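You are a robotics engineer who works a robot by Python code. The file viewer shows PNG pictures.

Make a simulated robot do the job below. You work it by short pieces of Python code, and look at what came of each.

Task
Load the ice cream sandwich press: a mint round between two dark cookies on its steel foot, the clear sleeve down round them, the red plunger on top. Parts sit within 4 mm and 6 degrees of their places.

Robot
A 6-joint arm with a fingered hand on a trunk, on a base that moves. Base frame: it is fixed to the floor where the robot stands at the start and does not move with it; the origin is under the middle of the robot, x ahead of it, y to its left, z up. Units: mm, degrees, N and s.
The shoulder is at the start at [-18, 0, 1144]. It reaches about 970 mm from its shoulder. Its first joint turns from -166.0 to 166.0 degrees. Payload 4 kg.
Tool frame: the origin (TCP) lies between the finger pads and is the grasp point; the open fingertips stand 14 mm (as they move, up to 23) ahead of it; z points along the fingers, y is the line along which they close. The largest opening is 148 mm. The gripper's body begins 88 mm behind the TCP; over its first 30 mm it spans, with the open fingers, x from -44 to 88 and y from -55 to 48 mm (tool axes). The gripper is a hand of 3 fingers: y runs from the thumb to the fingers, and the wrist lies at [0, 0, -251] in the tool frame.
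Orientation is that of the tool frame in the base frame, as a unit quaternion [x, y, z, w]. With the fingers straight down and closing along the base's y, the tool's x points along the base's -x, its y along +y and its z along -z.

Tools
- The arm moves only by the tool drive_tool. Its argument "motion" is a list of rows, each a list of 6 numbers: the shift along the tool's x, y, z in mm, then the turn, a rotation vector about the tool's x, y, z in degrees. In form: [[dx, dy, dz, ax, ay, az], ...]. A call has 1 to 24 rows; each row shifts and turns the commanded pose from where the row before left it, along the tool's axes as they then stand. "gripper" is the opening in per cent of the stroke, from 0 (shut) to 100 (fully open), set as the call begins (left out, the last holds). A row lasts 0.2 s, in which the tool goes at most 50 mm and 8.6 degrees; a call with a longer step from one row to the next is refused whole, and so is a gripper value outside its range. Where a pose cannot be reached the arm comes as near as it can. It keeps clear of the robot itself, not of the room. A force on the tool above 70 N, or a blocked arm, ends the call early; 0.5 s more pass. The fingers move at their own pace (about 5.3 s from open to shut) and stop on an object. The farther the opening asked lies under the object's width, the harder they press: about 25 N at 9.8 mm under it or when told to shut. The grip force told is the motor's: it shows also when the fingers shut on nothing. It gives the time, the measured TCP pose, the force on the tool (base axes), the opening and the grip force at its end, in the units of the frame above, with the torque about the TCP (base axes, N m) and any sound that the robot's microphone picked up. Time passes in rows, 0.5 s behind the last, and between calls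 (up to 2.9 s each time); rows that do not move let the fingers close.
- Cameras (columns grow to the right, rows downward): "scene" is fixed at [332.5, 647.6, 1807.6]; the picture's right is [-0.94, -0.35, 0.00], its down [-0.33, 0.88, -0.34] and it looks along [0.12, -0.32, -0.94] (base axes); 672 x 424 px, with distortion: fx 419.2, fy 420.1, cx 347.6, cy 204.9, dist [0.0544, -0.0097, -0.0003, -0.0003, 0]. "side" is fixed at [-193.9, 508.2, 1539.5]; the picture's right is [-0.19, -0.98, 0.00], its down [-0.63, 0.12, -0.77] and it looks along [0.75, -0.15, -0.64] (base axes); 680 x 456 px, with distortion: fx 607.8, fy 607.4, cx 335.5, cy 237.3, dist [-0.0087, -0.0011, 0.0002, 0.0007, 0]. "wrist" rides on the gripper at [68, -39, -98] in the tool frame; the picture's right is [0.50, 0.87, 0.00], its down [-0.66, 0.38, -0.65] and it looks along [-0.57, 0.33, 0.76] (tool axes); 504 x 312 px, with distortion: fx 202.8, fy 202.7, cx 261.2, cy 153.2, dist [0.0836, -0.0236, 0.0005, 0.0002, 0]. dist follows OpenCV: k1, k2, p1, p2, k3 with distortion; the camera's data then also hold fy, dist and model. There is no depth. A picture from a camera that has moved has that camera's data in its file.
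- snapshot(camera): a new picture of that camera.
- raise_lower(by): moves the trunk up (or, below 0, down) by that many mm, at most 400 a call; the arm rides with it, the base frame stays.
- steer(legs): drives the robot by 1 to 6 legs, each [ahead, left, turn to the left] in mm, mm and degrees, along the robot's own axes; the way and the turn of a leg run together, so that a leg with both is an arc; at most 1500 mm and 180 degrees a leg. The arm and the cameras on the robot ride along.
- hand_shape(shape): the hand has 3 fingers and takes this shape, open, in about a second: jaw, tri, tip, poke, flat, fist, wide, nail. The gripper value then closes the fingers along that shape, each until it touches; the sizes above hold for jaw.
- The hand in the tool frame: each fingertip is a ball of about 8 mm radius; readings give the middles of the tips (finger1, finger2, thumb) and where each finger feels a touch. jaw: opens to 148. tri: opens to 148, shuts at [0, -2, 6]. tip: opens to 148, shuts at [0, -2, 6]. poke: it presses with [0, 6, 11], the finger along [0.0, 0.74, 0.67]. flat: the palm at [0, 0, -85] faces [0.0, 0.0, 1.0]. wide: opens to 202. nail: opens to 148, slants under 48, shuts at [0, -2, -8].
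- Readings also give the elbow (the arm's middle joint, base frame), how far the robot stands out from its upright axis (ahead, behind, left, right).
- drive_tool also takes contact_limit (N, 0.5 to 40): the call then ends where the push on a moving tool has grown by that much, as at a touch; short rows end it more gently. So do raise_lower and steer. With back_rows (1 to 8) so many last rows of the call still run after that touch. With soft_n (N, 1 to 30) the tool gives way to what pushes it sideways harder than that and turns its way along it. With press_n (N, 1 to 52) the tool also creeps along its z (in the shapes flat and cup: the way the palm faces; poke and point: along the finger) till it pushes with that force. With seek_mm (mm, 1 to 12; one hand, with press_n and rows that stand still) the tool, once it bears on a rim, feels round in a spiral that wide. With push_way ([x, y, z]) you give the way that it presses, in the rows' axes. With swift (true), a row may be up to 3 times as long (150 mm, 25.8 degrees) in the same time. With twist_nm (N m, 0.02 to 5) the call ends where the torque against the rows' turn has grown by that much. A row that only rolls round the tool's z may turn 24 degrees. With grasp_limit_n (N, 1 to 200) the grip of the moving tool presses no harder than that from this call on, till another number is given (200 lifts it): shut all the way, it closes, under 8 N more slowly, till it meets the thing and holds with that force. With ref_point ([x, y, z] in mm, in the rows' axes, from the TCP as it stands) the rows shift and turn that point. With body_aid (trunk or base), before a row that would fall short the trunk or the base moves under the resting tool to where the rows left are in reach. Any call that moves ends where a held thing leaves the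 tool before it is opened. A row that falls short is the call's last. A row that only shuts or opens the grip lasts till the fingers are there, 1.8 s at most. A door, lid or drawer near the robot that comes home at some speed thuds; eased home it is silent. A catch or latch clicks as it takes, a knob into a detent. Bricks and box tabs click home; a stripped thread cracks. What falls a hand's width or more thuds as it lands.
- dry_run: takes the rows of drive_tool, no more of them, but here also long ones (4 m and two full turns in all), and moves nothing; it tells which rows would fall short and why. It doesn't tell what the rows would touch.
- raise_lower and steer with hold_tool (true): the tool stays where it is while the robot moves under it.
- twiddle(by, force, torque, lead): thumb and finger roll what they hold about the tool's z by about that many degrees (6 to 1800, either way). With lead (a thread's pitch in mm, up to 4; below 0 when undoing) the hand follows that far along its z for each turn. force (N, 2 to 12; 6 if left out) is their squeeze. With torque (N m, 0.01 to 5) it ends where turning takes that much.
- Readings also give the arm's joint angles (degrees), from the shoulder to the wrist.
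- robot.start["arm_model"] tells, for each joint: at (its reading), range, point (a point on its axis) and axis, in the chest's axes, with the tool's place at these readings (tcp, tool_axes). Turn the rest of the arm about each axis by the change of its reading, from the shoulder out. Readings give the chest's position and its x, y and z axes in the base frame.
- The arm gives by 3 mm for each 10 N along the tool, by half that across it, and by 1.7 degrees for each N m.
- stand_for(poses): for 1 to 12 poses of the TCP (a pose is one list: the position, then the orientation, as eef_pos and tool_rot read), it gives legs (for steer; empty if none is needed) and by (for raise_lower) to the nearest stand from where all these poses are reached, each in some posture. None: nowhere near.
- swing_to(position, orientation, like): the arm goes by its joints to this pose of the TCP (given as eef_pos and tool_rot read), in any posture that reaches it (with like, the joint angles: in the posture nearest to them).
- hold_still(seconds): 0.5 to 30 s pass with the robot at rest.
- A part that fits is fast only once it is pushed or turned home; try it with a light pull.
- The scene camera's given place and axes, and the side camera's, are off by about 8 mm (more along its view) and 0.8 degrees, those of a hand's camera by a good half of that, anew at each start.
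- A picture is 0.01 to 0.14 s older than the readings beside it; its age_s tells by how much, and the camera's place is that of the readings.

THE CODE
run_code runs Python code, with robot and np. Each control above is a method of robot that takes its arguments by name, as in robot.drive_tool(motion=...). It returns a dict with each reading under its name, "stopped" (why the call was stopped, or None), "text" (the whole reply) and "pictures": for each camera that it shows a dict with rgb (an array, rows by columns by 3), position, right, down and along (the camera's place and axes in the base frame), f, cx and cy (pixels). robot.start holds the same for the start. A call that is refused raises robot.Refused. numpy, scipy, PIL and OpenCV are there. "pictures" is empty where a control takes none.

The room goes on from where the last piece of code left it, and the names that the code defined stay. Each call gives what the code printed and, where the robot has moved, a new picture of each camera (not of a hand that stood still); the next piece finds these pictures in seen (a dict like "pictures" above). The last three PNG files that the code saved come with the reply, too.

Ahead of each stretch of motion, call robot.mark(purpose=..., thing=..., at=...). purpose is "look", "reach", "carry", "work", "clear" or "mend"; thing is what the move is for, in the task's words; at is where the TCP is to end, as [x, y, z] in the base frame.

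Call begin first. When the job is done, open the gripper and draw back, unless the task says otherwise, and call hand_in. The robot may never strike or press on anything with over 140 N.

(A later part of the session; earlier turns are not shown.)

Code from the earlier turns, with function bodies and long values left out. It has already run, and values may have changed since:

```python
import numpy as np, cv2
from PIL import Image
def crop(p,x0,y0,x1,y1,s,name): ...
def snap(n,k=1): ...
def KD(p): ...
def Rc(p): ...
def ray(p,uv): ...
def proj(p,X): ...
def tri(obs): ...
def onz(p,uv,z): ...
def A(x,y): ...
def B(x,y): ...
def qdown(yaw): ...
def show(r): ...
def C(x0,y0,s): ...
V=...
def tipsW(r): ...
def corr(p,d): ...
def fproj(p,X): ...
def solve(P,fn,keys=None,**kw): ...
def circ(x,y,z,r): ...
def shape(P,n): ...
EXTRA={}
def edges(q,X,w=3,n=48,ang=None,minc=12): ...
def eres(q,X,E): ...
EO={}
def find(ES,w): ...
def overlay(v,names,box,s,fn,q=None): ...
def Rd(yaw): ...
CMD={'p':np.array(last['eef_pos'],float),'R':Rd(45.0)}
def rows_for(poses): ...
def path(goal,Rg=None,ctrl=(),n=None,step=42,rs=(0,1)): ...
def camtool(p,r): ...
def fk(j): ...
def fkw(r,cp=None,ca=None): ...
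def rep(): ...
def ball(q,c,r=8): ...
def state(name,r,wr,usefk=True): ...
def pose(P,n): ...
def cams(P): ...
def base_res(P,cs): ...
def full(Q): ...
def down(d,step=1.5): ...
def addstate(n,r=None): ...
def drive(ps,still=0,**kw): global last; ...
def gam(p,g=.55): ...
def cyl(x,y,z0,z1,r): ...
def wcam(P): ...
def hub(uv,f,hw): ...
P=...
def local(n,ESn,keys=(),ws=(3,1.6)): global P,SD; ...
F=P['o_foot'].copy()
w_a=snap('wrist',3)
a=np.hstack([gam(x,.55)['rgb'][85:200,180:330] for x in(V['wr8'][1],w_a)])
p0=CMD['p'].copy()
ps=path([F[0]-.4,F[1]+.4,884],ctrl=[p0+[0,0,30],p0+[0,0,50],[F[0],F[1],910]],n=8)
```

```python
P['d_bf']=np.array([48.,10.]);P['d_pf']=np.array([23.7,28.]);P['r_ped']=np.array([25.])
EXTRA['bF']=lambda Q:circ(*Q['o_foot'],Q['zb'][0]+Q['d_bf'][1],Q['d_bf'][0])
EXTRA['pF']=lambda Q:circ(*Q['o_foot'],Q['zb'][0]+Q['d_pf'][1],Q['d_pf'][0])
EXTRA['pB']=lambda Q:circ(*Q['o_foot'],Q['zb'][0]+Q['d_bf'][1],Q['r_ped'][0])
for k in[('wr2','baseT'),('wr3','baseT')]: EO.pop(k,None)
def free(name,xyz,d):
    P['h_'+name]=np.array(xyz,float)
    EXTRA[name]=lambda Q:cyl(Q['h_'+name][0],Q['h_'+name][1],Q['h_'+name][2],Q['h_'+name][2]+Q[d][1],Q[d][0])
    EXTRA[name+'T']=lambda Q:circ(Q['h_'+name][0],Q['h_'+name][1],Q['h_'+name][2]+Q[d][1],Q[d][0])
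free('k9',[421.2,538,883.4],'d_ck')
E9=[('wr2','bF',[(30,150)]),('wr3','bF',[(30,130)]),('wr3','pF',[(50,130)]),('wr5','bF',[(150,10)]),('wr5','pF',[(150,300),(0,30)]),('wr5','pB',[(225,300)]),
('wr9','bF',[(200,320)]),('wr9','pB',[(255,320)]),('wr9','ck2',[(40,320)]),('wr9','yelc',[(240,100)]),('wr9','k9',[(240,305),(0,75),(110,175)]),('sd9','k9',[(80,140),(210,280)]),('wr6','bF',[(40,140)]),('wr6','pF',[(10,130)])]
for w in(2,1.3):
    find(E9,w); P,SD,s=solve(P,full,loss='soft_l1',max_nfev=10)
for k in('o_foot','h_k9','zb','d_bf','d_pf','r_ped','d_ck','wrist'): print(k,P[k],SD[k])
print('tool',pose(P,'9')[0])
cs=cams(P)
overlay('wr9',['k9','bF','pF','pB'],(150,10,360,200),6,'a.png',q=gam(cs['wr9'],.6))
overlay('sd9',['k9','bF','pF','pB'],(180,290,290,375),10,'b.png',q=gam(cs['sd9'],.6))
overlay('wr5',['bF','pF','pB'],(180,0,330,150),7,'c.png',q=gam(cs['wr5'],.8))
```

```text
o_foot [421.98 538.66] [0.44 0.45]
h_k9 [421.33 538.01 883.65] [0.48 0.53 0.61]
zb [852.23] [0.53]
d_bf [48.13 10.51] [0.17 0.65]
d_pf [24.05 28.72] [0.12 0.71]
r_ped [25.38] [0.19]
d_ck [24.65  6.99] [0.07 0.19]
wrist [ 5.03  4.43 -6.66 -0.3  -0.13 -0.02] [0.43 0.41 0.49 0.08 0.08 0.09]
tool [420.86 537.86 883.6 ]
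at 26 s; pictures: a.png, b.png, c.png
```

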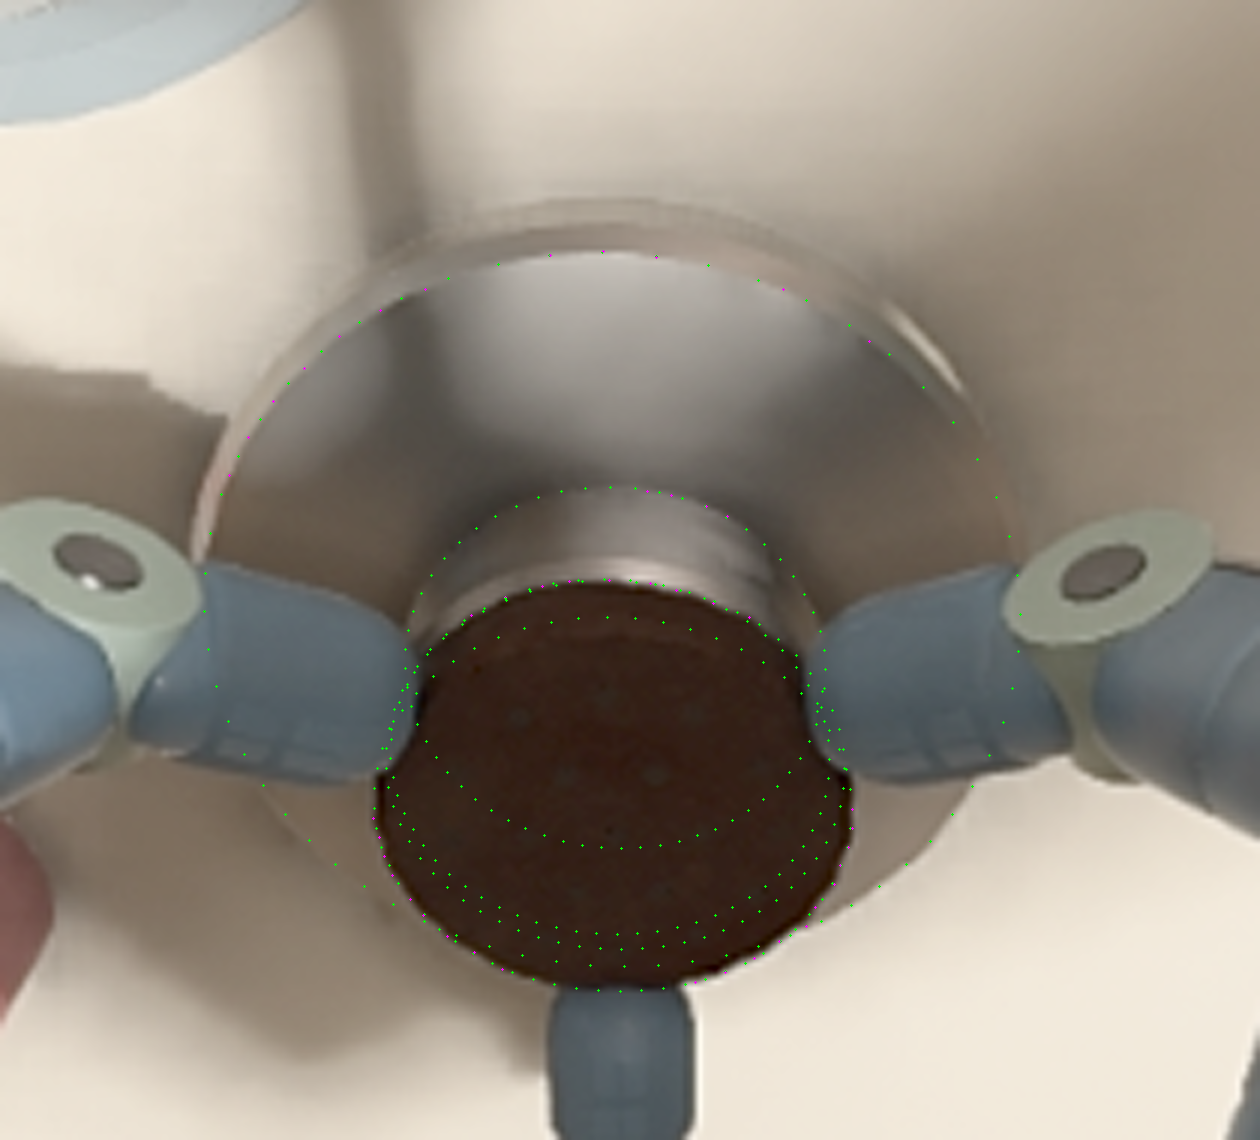

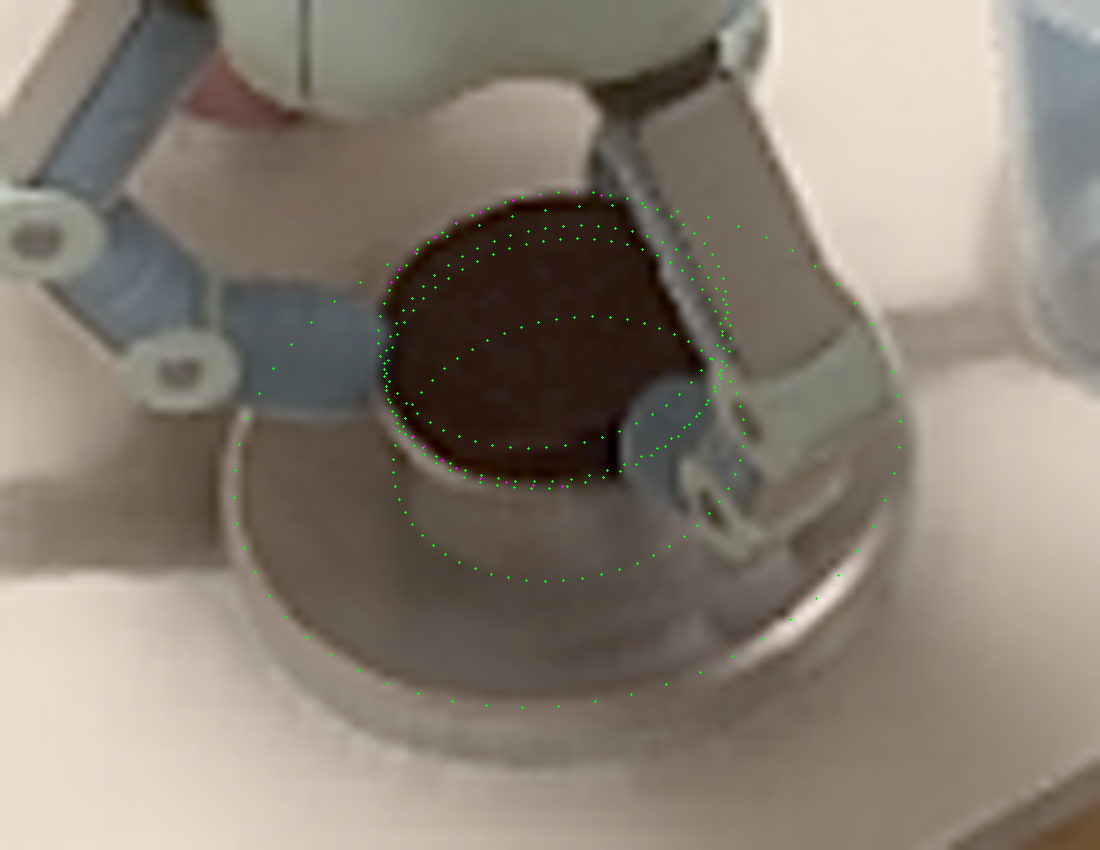

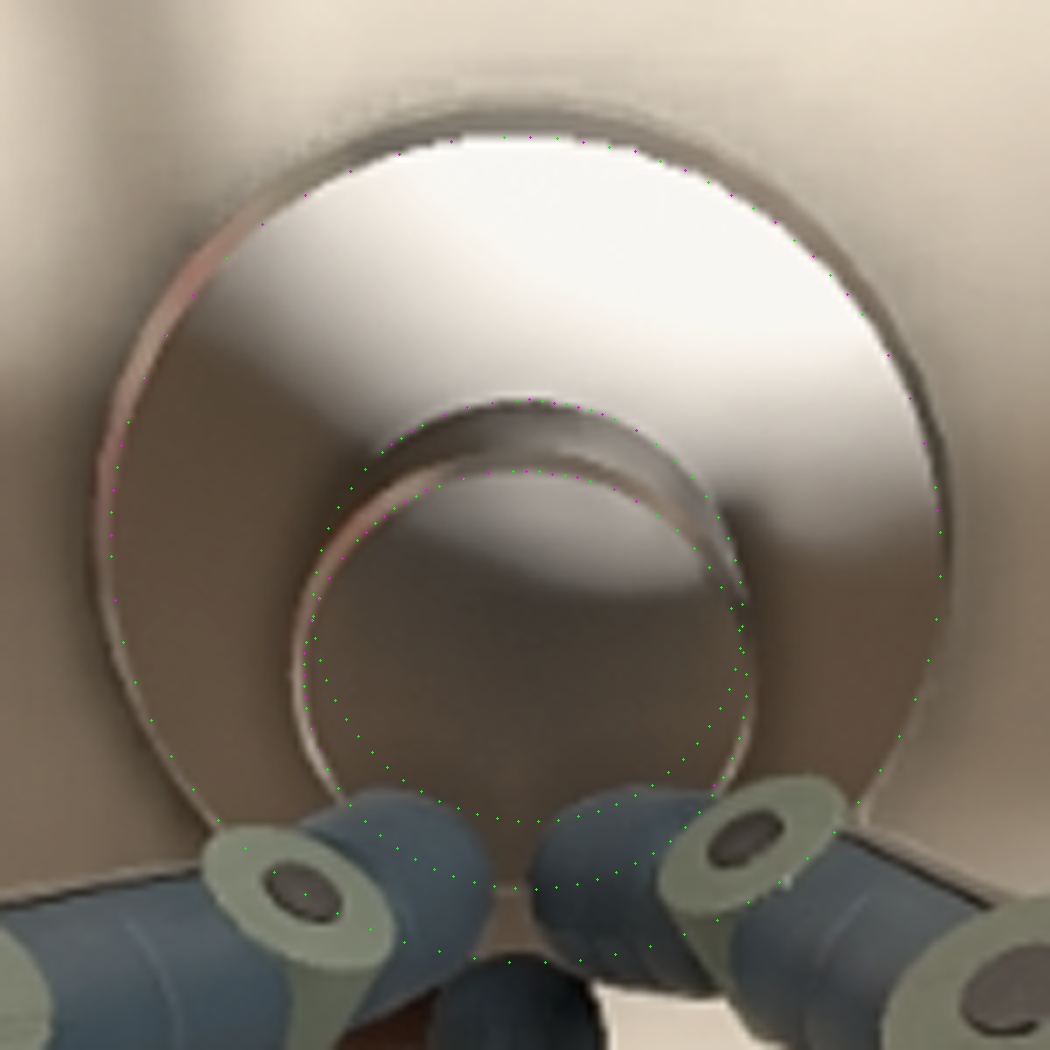

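```python
def settle(dx,dy,d,step=1.,lim=2.5):
    p0=CMD['p'].copy(); k=int(np.ceil(d/step))
    r=drive([(p0+[dx,dy,-d*(i+1)/k],CMD['R']) for i in range(k)],contact_limit=lim)
    if r['stopped']: CMD['p'][2]=r['eef_pos'][2]
    return r
r=settle(.4,.3,5)
addstate('10')
free('k10',[421.9,538.5,880.8],'d_ck')
local('10',[('wr10','bF',[(200,320)]),('wr10','pB',[(255,320)]),('wr10','ck2',[(40,320)]),('wr10','yelc',[(240,100)]),('wr10','k10',[(240,305),(0,75),(110,175)]),('sd10','k10',[(80,140),(210,280)])],['h_k10'],ws=(2,1.3))
cs=cams(P)
overlay('wr10',['k10','bF','pB'],(150,10,360,200),6,'a.png',q=gam(cs['wr10'],.6))
```

```text
t: 27.4
eef_pos: [421.8, 538.1, 882.1]
tool_rot: [-0.501, 0.866, 0.0, 0.0]
wrist_force: [-0.8, 0.2, 1.1]
torque: [0.03, 0.01, 0.01]
grip_width: 47.0
finger_force: 4.9
shape: nail
fingertips: [[27.3, 14.8, -8.0], [-27.0, 14.8, -7.5], [0.3, -31.5, -8.5]]
touch: [[21.0, 11.6, -7.7], [-21.1, 11.9, -7.5], [1.8, -25.0, -8.0]]
joint angles: [9.2, 33.8, 0.0, 108.0, 2.0, 32.0, -115.8]
chest position: [9.3, 232.2, 1148.8]
stopped in row 5: the force on the tool changed by as much as was asked; the commanded pose now lies on the row's line, as far along as the tool got
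cmd [421.95 539.25 879.  ] meas-cmd [-0.15 -1.15  3.1 ] rot err [-0.   0.   0.1]
state 10 [[421.8, 538.1, 882.1], [421.4, 537.7, 881.6], [422.7, 537.5, 882.5]] [421.98 537.76 882.09] [60.1   0.05  0.03]
tool [422.04 537.56 881.76] {'h_k10': (array([422.49, 538.05, 882.14]), array([0.22, 0.27, 0.35]))}
[('wr10', 'bF', 14, 0.13), ('wr10', 'pB', 4, 0.13), ('wr10', 'ck2', 37, 0.14), ('wr10', 'yelc', 29, 0.22), ('wr10', 'k10', 29, 0.2), ('sd10', 'k10', 18, 0.14)]
at 27 s; pictures: scene, wrist, side, a.png
```

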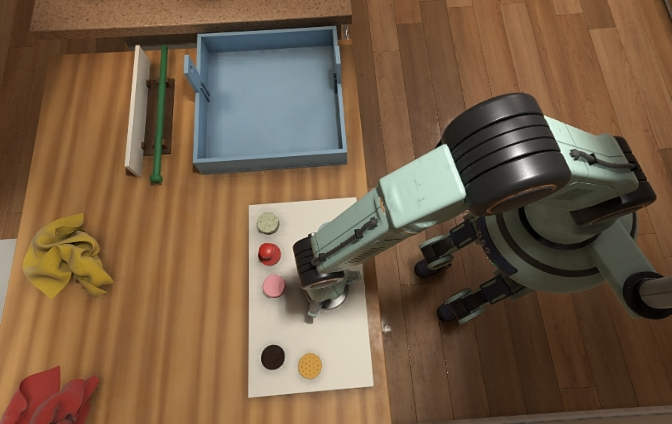

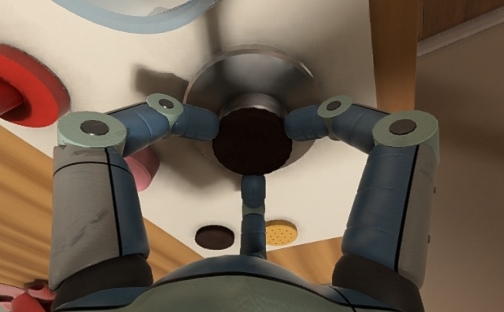

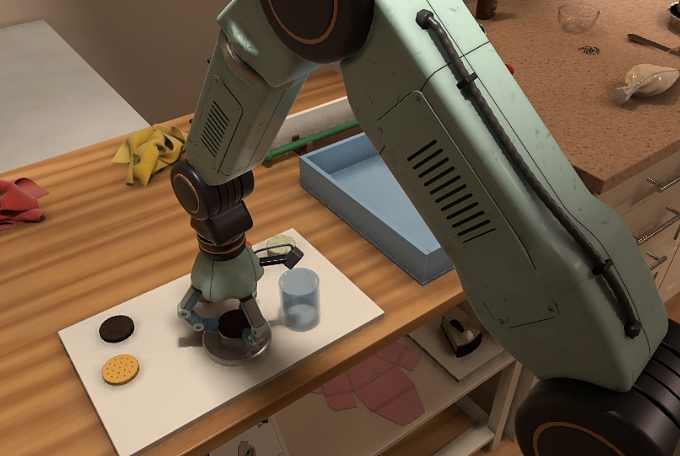

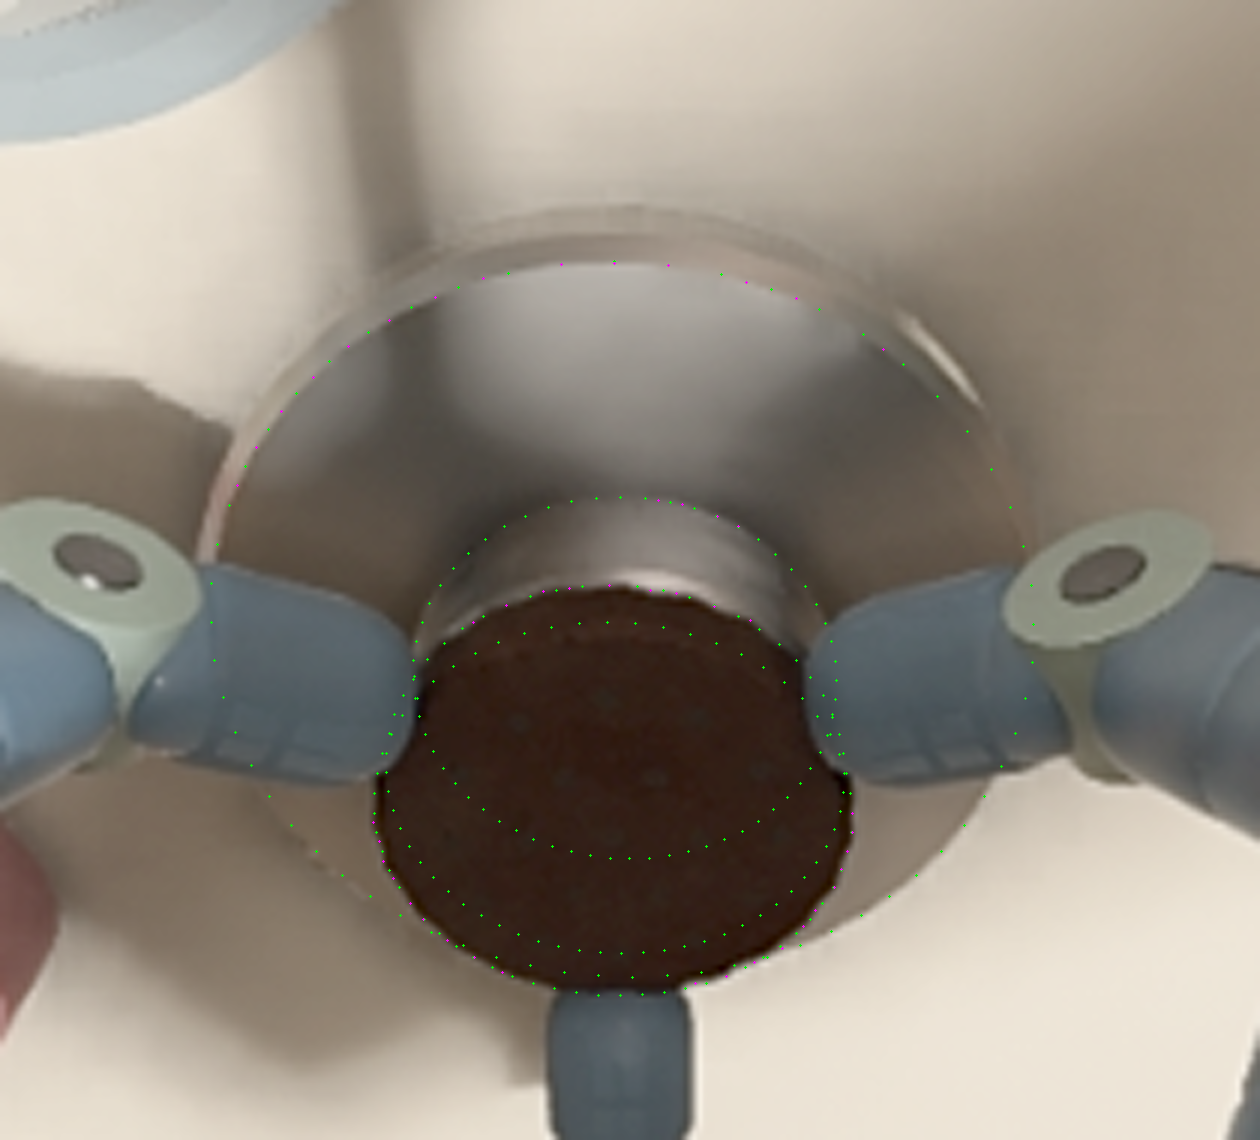

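```python
def handpts(rt,zt):
    out=[]
    for a in(-90,30,150):
        e=np.array([np.cos(np.radians(a)),np.sin(np.radians(a))])
        ch=np.array([[rt,zt,9.5],[rt+20,-15,10],[rt+32,-48,12],[40,-95,14]])
        for i in range(3):
            for t in np.linspace(0,1,5):
                c=ch[i]*(1-t)+ch[i+1]*t; out.append([*(e*c[0]),c[1],c[2]])
    out+= [[72,-42,-108,25],[0,0,-125,42]]
    return np.array(out)
zb=P['zb'][0]
OBS={'sleeve':(*P['o_slv'],30,zb+77),'plg':(*P['o_plg'],25,zb+11),'knob':(*P['o_plg'],17,zb+58),'pink':(*P['o_pink'],25,zb+20),'mint':(*P['o_mint'],25,zb+20),'base':(*F,50,zb+11),'stack':(*F,25.5,zb+38),'yel':(*P['o_yelc'],25,zb+8),'ck2':(*P['o_ck2'],25,zb+8)}
def clear(ps,rt=37,zt=-1,held=None):
    H=handpts(rt,zt)
    if held: H=np.r_[H,np.c_[circ(0,0,held[1],held[0])[::5],np.zeros(24)]]
    res={k:1e9 for k in OBS}; prev=CMD['p']
    for p,Rr in ps:
        for t in(.33,.66,1):
            W=Rr.apply(H[:,:3])+prev+(p-prev)*t
            for k,(x,y,r_,zt_) in OBS.items():
                a=np.hypot(W[:,0]-x,W[:,1]-y)-r_; b=W[:,2]-zt_
                d=np.where((a<0)&(b<0),np.maximum(a,b),np.hypot(np.maximum(a,0),np.maximum(b,0)))-H[:,3]; res[k]=min(res[k],d.min())
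        prev=p
    print({k:round(v,1) for k,v in res.items() if v<40}); return res
CMD['p']=np.array([422.,538.,881.8]); m=P['o_mint']
p0=CMD['p'].copy()
ps=path([m[0],m[1],888],Rd(35),ctrl=[p0+[0,0,50],p0+[0,0,120],[m[0],m[1],1000],[m[0],m[1],940]],n=13,rs=(.15,.85))
res=clear(ps,36.5,-3); print(np.array([p for p,_ in ps]))
assert min(res.values())>1.0 and res['sleeve']>10 and res['knob']>10
robot.mark(purpose="clear",thing="dark cookie",at=list(p0))
r=drive([],still=2,gripper=39)
robot.mark(purpose="reach",thing="mint round",at=[m[0],m[1],858])
r=drive(ps)
```

```text
{'sleeve': np.float64(30.1), 'plg': np.float64(33.3), 'knob': np.float64(29.4), 'mint': np.float64(12.5), 'base': np.float64(15.4), 'stack': np.float64(0.9)}
[[422.11 537.95 892.01]
 [423.6  537.23 908.19]
 [430.04 534.1  928.69]
 [445.21 526.74 948.91]
 [468.51 515.44 963.87]
 [496.55 501.84 971.9 ]
 [526.17 487.47 972.96]
 [554.63 473.67 967.03]
 [578.82 461.93 953.93]
 [594.99 454.1  934.72]
 [601.8  450.79 914.39]
 [603.29 450.07 898.21]
 [603.39 450.02 888.  ]]
Traceback (most recent call last):
  File "code27", line 30, in <module>
    assert min(res.values())>1.0 and res['sleeve']>10 and res['knob']>10
           ^^^^^^^^^^^^^^^^^^^^^^^^^^^^^^^^^^^^^^^^^^^^^^^^^^^^^^^^^^^^^
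AssertionError
at 27 s; pictures: none, as the robot has not moved
```

```python
res=clear(ps,38,-1)
robot.mark(purpose="clear",thing="dark cookie",at=[float(x) for x in p0])
r=drive([],still=2,gripper=40.5)
assert r['grip_width']>55
robot.mark(purpose="reach",thing="mint round",at=[m[0],m[1],858])
r=drive(ps)
addstate('11'); V['sc11']=('scene',snap('scene',5))
free('k11',P['h_k10'],'d_ck')
local('11',[('wr11','mint',None),('wr11','mintT',None)],ws=(3,1.5))
cs=cams(P)
overlay('wr11',['mint','plg','pink'],(130,40,380,240),6,'a.png',q=gam(cs['wr11'],.8))
overlay('sd11',['k11','bF','pB'],(180,290,290,375),10,'b.png',q=gam(cs['sd11'],.6))
```

```text
{'sleeve': np.float64(30.0), 'plg': np.float64(31.8), 'knob': np.float64(28.4), 'mint': np.float64(11.7), 'base': np.float64(13.4), 'stack': np.float64(2.4)}
t: 28.8
eef_pos: [421.8, 538.1, 881.9]
tool_rot: [-0.501, 0.866, 0.0, 0.0]
wrist_force: [0.6, -0.2, -0.1]
mean force: [0.08, -0.12, 0.44]
torque: [-0.03, 0.02, 0.0]
grip_width: 60.0
finger_force: 0.1
shape: nail
fingertips: [[33.4, 19.0, -0.9], [-33.6, 18.8, -1.4], [-0.3, -37.1, -1.6]]
joint angles: [9.2, 33.9, 0.0, 108.0, 1.9, 31.9, -115.8]
chest position: [9.3, 232.2, 1148.8]
cmd [422.  538.  881.8] meas-cmd [-0.2  0.1  0.1] rot err [-0.   0.   0.1]
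t: 31.8
eef_pos: [605.1, 449.4, 888.2]
tool_rot: [-0.301, 0.953, 0.0, -0.001]
wrist_force: [0.6, 0.3, 0.5]
torque: [-0.02, -0.01, -0.06]
grip_width: 60.0
finger_force: 0.0
shape: nail
fingertips: [[33.4, 19.0, -0.9], [-33.6, 18.8, -1.4], [0.4, -38.0, -0.9]]
joint angles: [26.4, 47.4, 0.0, 78.0, 3.7, 49.0, -108.7]
chest position: [9.5, 232.3, 1148.8]
cmd [603.39 450.02 888.  ] meas-cmd [ 1.71 -0.62  0.2 ] rot err [-0.03  0.11  0.06]
state 11 [[605.1, 449.4, 888.2], [604.6, 449.1, 888.4], [605.3, 448.8, 889.6]] [605.01 449.11 888.72] [35.1   0.07 -0.05]
tool [605.67 448.93 888.85] {}
[('wr11', 'mint', 18, 0.33), ('wr11', 'mintT', 26, 0.29)]
at 32 s; pictures: scene, wrist, side, a.png, b.png
```

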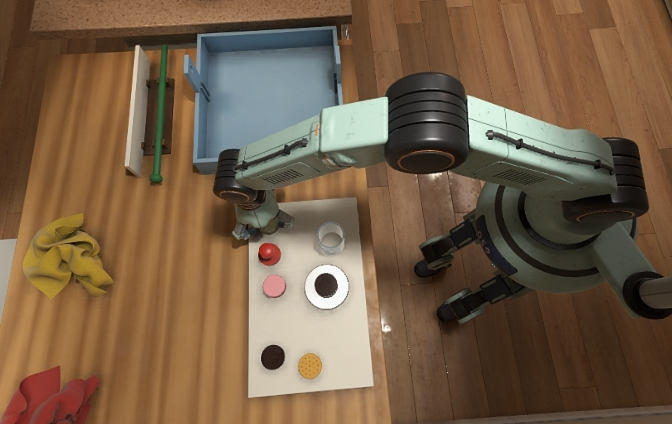

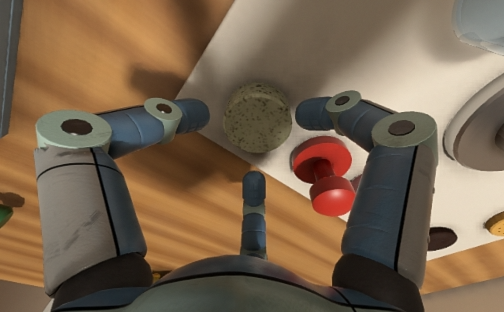

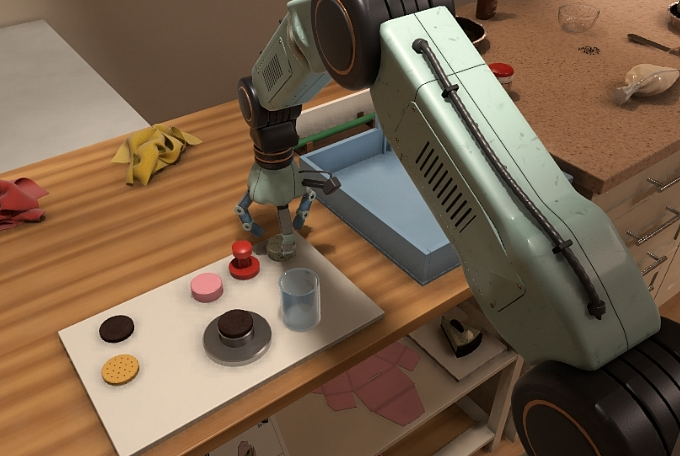

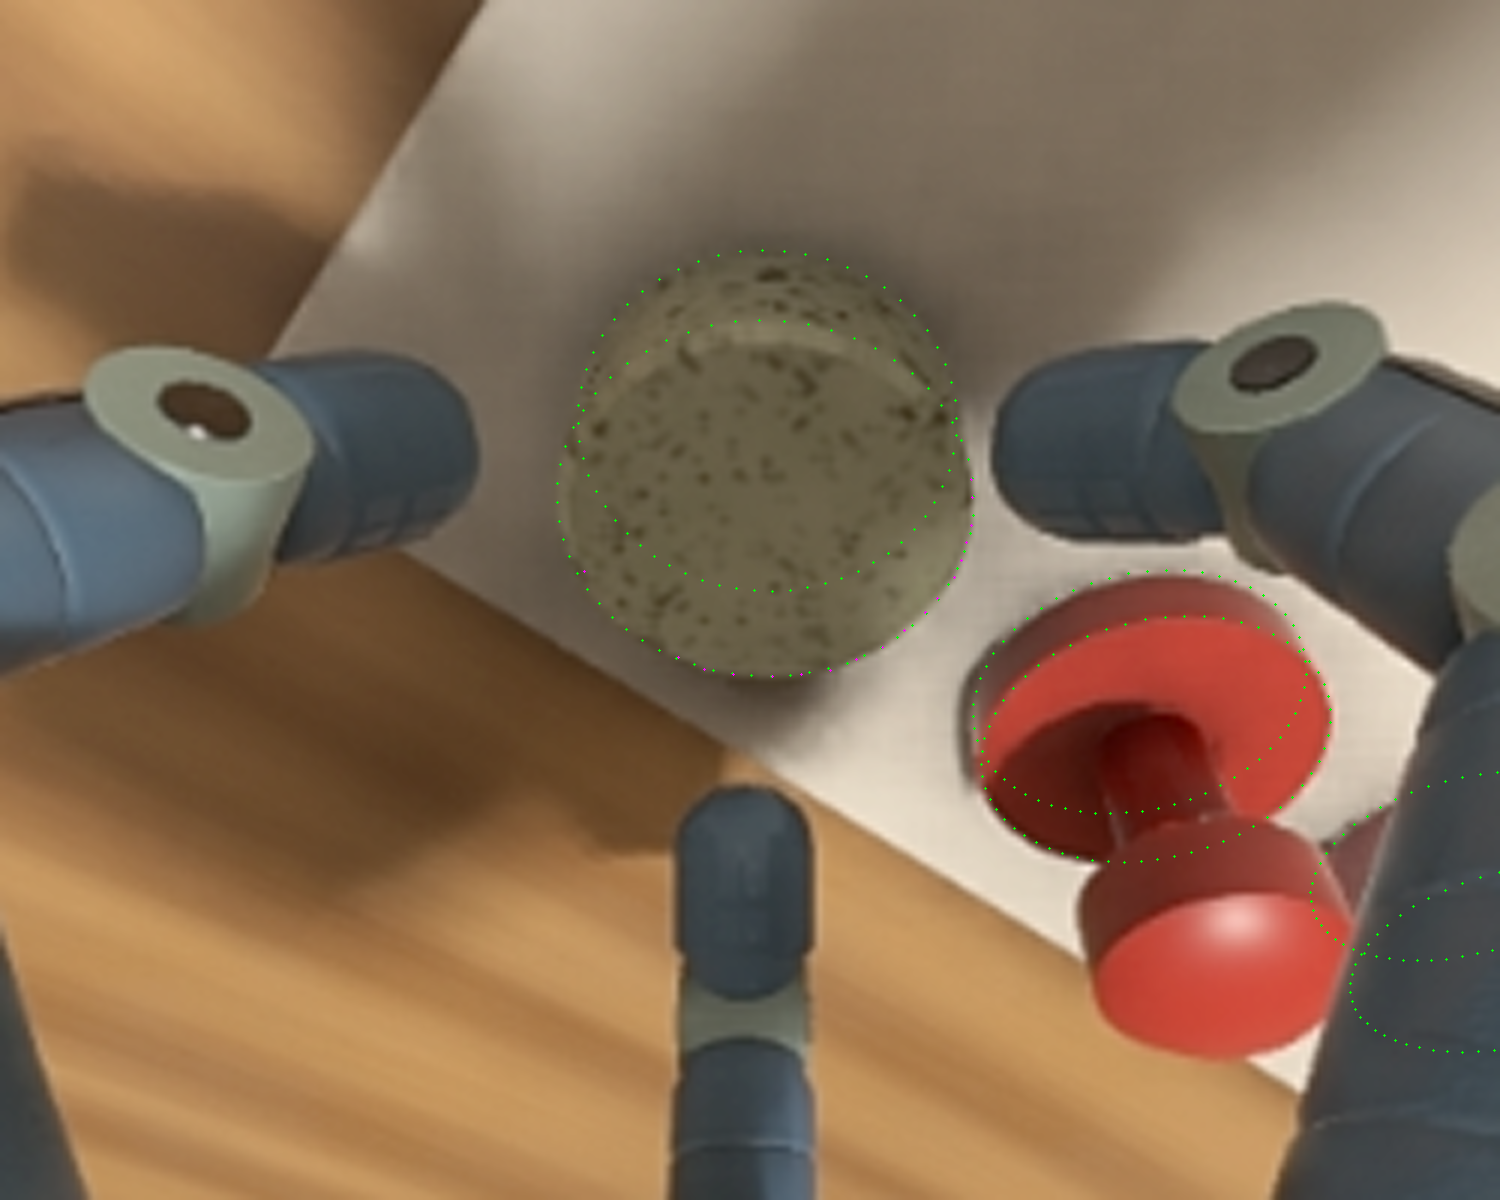

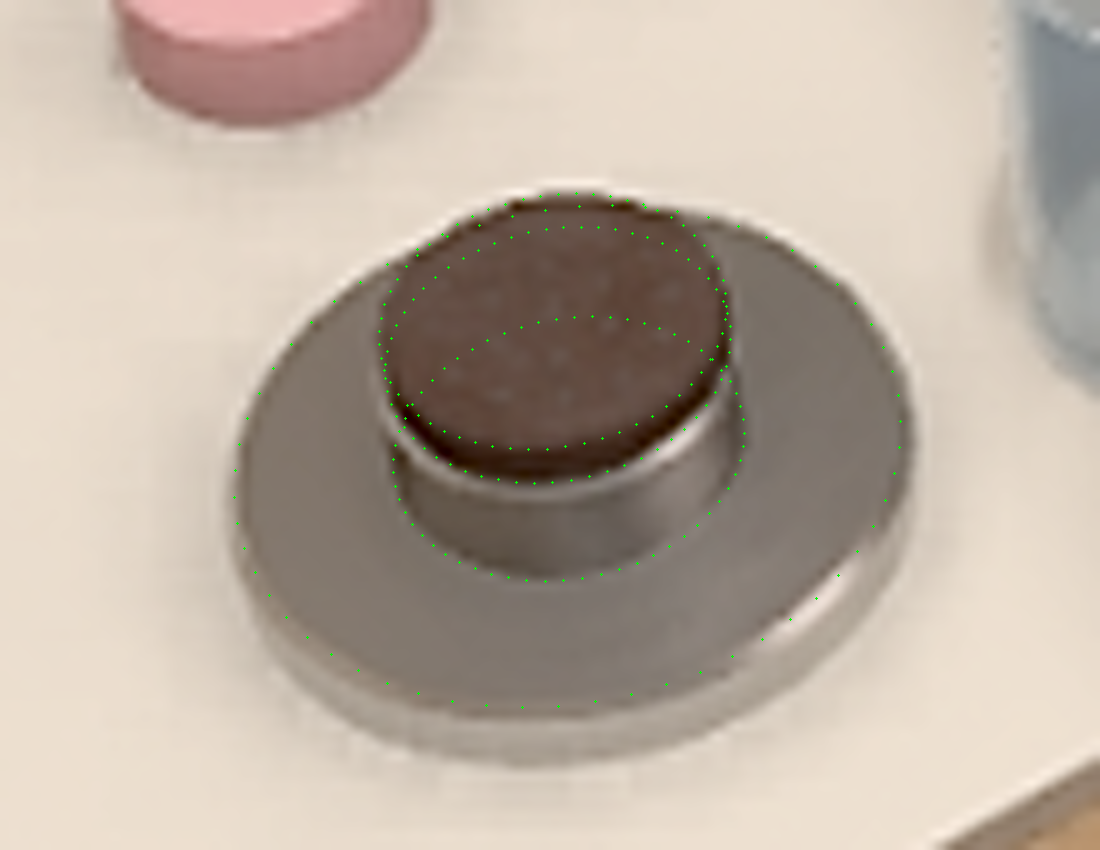

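```python
r=drive(path([m[0]-1.3,m[1]+.6,861.5],ctrl=[[m[0]-1.3,m[1]+.6,880]],n=4),gripper=38)
r=drive([(CMD['p']-[0,0,1.5],CMD['R']),(CMD['p']-[0,0,4],CMD['R'])],still=4,gripper=0,grasp_limit_n=5)
```

```text
t: 32.8
eef_pos: [600.7, 450.4, 861.3]
tool_rot: [-0.301, 0.953, 0.0, -0.001]
wrist_force: [-0.8, -0.5, -0.4]
torque: [0.0, -0.02, -0.01]
grip_width: 55.5
finger_force: 0.2
shape: nail
fingertips: [[31.4, 17.5, -2.8], [-30.9, 18.1, -3.8], [0.4, -36.4, -4.8]]
joint angles: [26.0, 49.8, 0.0, 78.6, 3.8, 46.1, -108.5]
chest position: [9.4, 232.2, 1148.8]
cmd [602.09 450.62 861.5 ] meas-cmd [-1.39 -0.22 -0.2 ] rot err [-0.03  0.11  0.06]
t: 34.3
eef_pos: [602.0, 452.7, 857.9]
tool_rot: [-0.301, 0.953, -0.001, 0.0]
wrist_force: [0.7, 0.0, 0.6]
mean force: [-0.11, 0.1, 0.05]
torque: [-0.03, 0.01, -0.01]
grip_width: 46.1
finger_force: 5.1
shape: nail
fingertips: [[25.4, 13.7, -9.0], [-26.4, 14.8, -7.9], [-0.1, -31.4, -6.5]]
touch: [[19.6, 10.9, -8.3], [-20.6, 11.0, -7.5], [-0.3, -26.8, -6.8]]
joint angles: [25.9, 50.3, 0.0, 78.2, 3.8, 45.8, -108.4]
chest position: [9.4, 232.2, 1148.8]
cmd [602.09 450.62 857.5 ] meas-cmd [-0.09  2.08  0.4 ] rot err [-0.11 -0.03  0.06]
at 34 s; pictures: scene, wrist, side
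```

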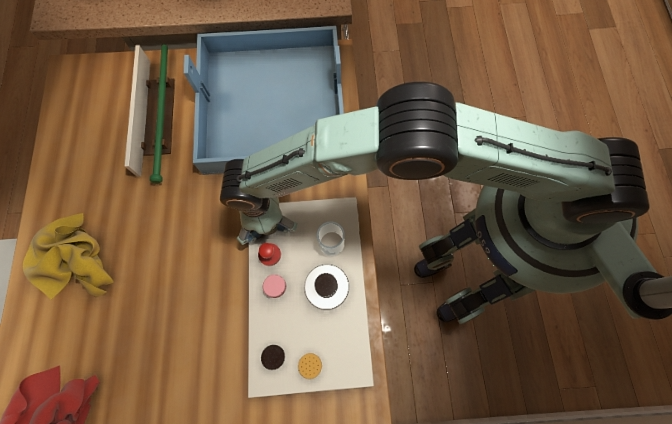

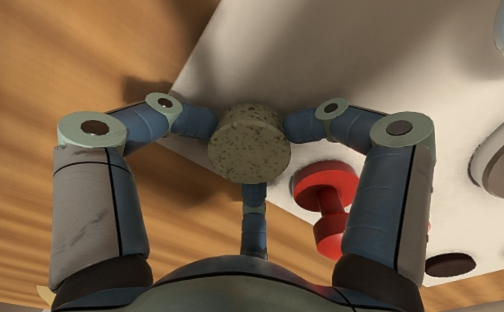

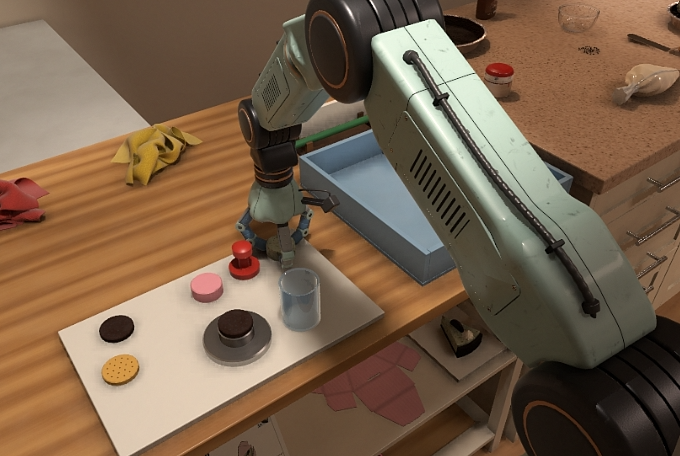

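```python
addstate('12')
off=Rd(60).apply([-.4,-1.6,0]); print(off)
p0=CMD['p'].copy(); g=np.array([F[0]-off[0],F[1]-off[1],899.5])
ps=path(g,Rd(60),ctrl=[p0+[0,0,60],p0+[0,0,145],g+[0,0,100],g+[0,0,45]],n=15,rs=(.15,.85))
del OBS['mint']; res=clear(ps,31,-8,held=(25,5.6))
assert res['sleeve']>10 and res['knob']>10
robot.mark(purpose="carry",thing="mint round",at=[g[0],g[1],895.6])
r=drive(ps,still=1)
addstate('13')
free('m13',[F[0],F[1],894],'d_ic')
def footE(n): return [('wr'+n,'bF',[(200,320)]),('wr'+n,'pB',[(255,320)]),('wr'+n,'yelc',[(240,100)])]
local('13',footE('13')+[('wr13','ck2',[(40,320)]),('wr13','m13',[(0,180)]),('sd13','m13',[(80,140),(180,280)])],['h_m13'],ws=(3,1.3))
cs=cams(P)
overlay('wr13',['m13','bF','pB'],(150,10,360,210),6,'a.png',q=gam(cs['wr13'],.7))
overlay('sd13',['m13','bF','pB'],(180,280,290,375),10,'b.png',q=gam(cs['sd13'],.7))
```

```text
state 12 [[602.0, 452.7, 857.9], [602.3, 451.0, 858.1], [602.8, 451.8, 857.6]] [602.36 451.84 857.89] [35.11 -0.03 -0.06]
[ 1.59 -0.45  0.  ]
{'sleeve': np.float64(32.6), 'plg': np.float64(22.0), 'knob': np.float64(20.8), 'base': np.float64(30.7), 'stack': np.float64(3.7)}
t: 37.9
eef_pos: [420.0, 541.3, 898.4]
tool_rot: [-0.5, 0.866, 0.003, 0.001]
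wrist_force: [0.3, 0.0, -0.2]
torque: [-0.02, 0.01, 0.04]
grip_width: 45.4
finger_force: 4.7
shape: nail
fingertips: [[26.2, 14.5, -8.0], [-27.4, 14.4, -8.3], [0.3, -30.8, -7.0]]
touch: [[21.4, 11.4, -8.0], [-22.5, 10.1, -7.8], [-0.9, -26.5, -6.3]]
joint angles: [9.1, 31.8, 0.0, 108.0, 2.3, 33.8, -115.8]
chest position: [9.3, 232.2, 1148.8]
cmd [420.36 539.01 899.5 ] meas-cmd [-0.36  2.29 -1.1 ] rot err [0.36 0.07 0.  ]
state 13 [[420.0, 541.3, 898.4], [420.2, 540.9, 899.2], [422.3, 539.8, 899.4]] [420.84 540.68 899.01] [59.99  0.11  0.27]
tool [420.95 539.56 898.97] {'h_m13': (array([422.19, 539.33, 894.21]), array([0.25, 0.44, 0.37]))}
[('wr13', 'bF', 13, 0.11), ('wr13', 'pB', 4, 0.31), ('wr13', 'yelc', 29, 0.14), ('wr13', 'ck2', 37, 0.13), ('wr13', 'm13', 20, 0.14), ('sd13', 'm13', 14, 0.18)]
at 38 s; pictures: scene, wrist, side, a.png, b.png
```

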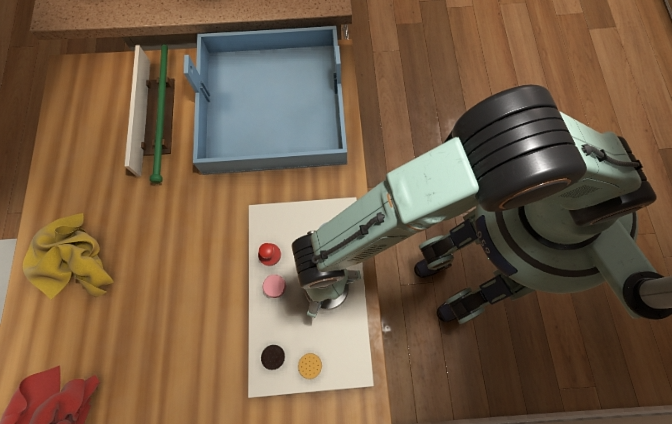

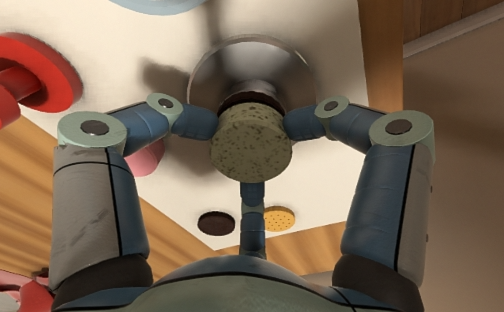

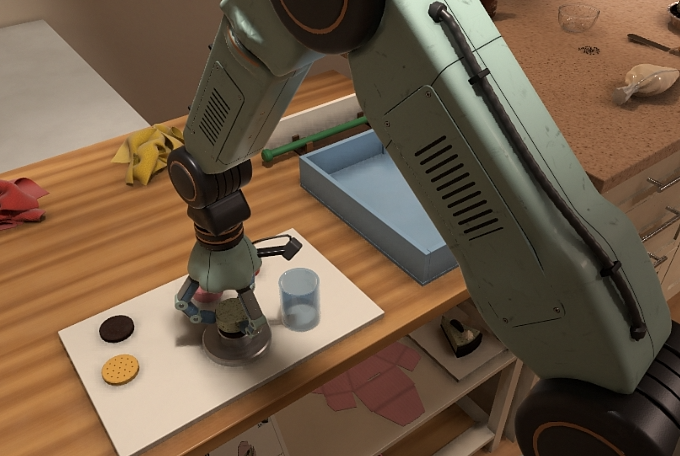

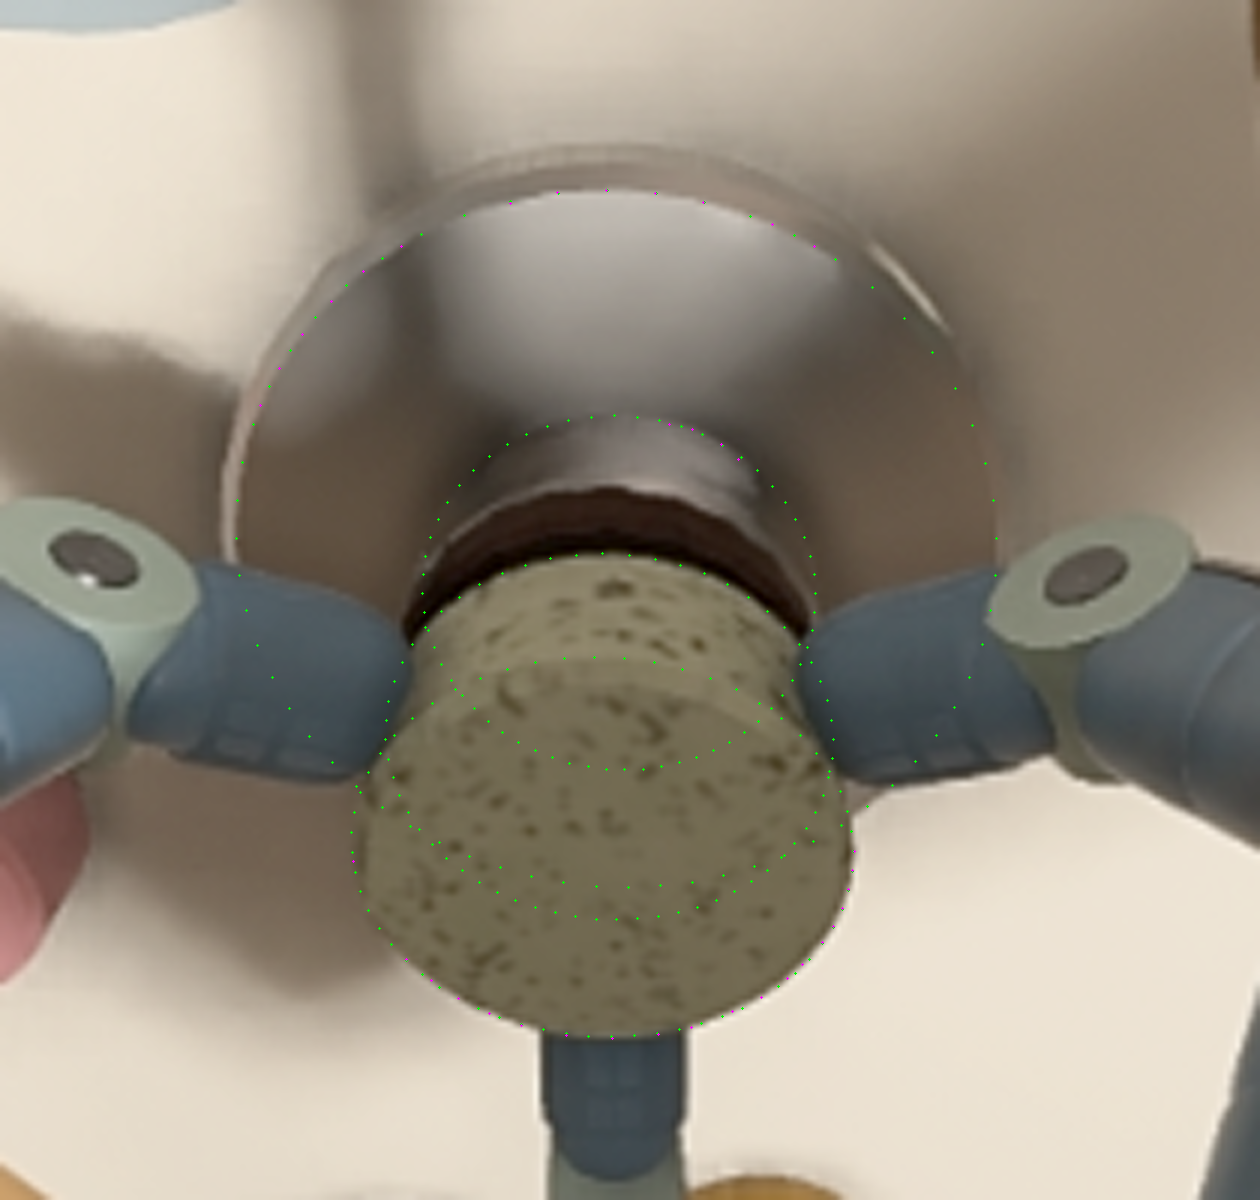

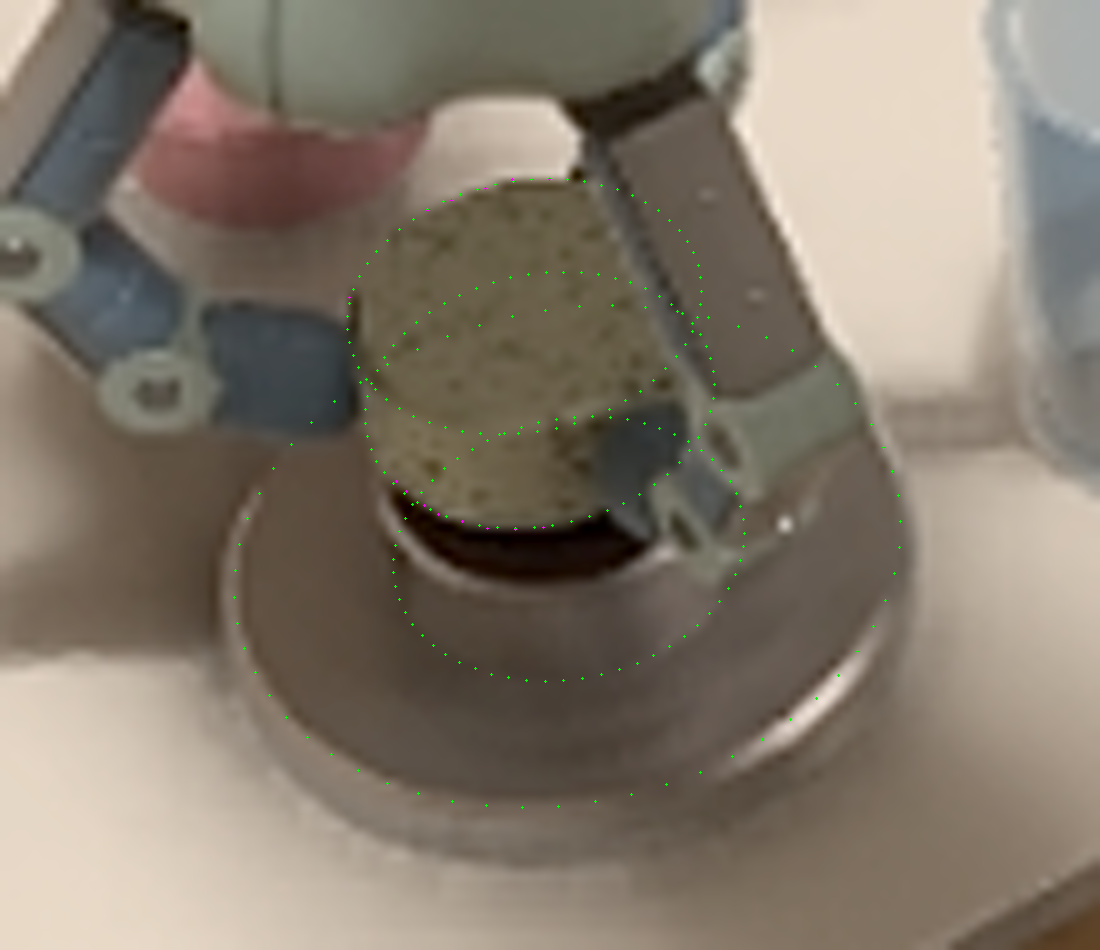

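```python
r=settle(-.3,-.3,8)
addstate('14')
free('m14',[F[0],F[1],890],'d_ic')
local('14',footE('14')+[('wr14','ck2',[(40,320)]),('wr14','m14',[(0,180),(240,300)]),('sd14','m14',[(80,140),(180,280)])],['h_m14'],ws=(3,1.3))
cs=cams(P)
overlay('wr14',['m14','bF','pB'],(150,10,360,210),5,'a.png',q=gam(cs['wr14'],.7))
```

```text
t: 40.0
eef_pos: [420.0, 540.3, 891.7]
tool_rot: [-0.5, 0.866, 0.003, 0.001]
wrist_force: [0.4, -0.6, 0.6]
torque: [0.0, -0.03, 0.02]
grip_width: 46.0
finger_force: 4.7
shape: nail
fingertips: [[26.2, 14.5, -8.0], [-27.4, 12.5, -8.3], [0.3, -30.8, -7.0]]
touch: [[20.3, 11.5, -8.7], [-22.4, 10.9, -8.1], [-1.5, -26.5, -7.2]]
joint angles: [8.9, 32.5, 0.0, 108.5, 2.3, 32.7, -115.6]
chest position: [9.3, 232.2, 1148.8]
cmd [420.06 538.71 891.5 ] meas-cmd [-0.06  1.59  0.2 ] rot err [0.36 0.07 0.  ]
state 14 [[420.0, 540.3, 891.7], [418.5, 540.1, 891.9], [419.2, 539.4, 891.6]] [419.23 539.95 891.73] [59.99  0.12  0.3 ]
tool [418.69 539.59 891.57] {'h_m14': (array([419.65, 539.55, 891.24]), array([0.24, 0.29, 0.35]))}
[('wr14', 'bF', 11, 0.14), ('wr14', 'pB', 3, 0.22), ('wr14', 'yelc', 30, 0.24), ('wr14', 'ck2', 37, 0.15), ('wr14', 'm14', 30, 0.37), ('sd14', 'm14', 14, 0.45)]
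at 40 s; pictures: scene, wrist, side, a.png
```

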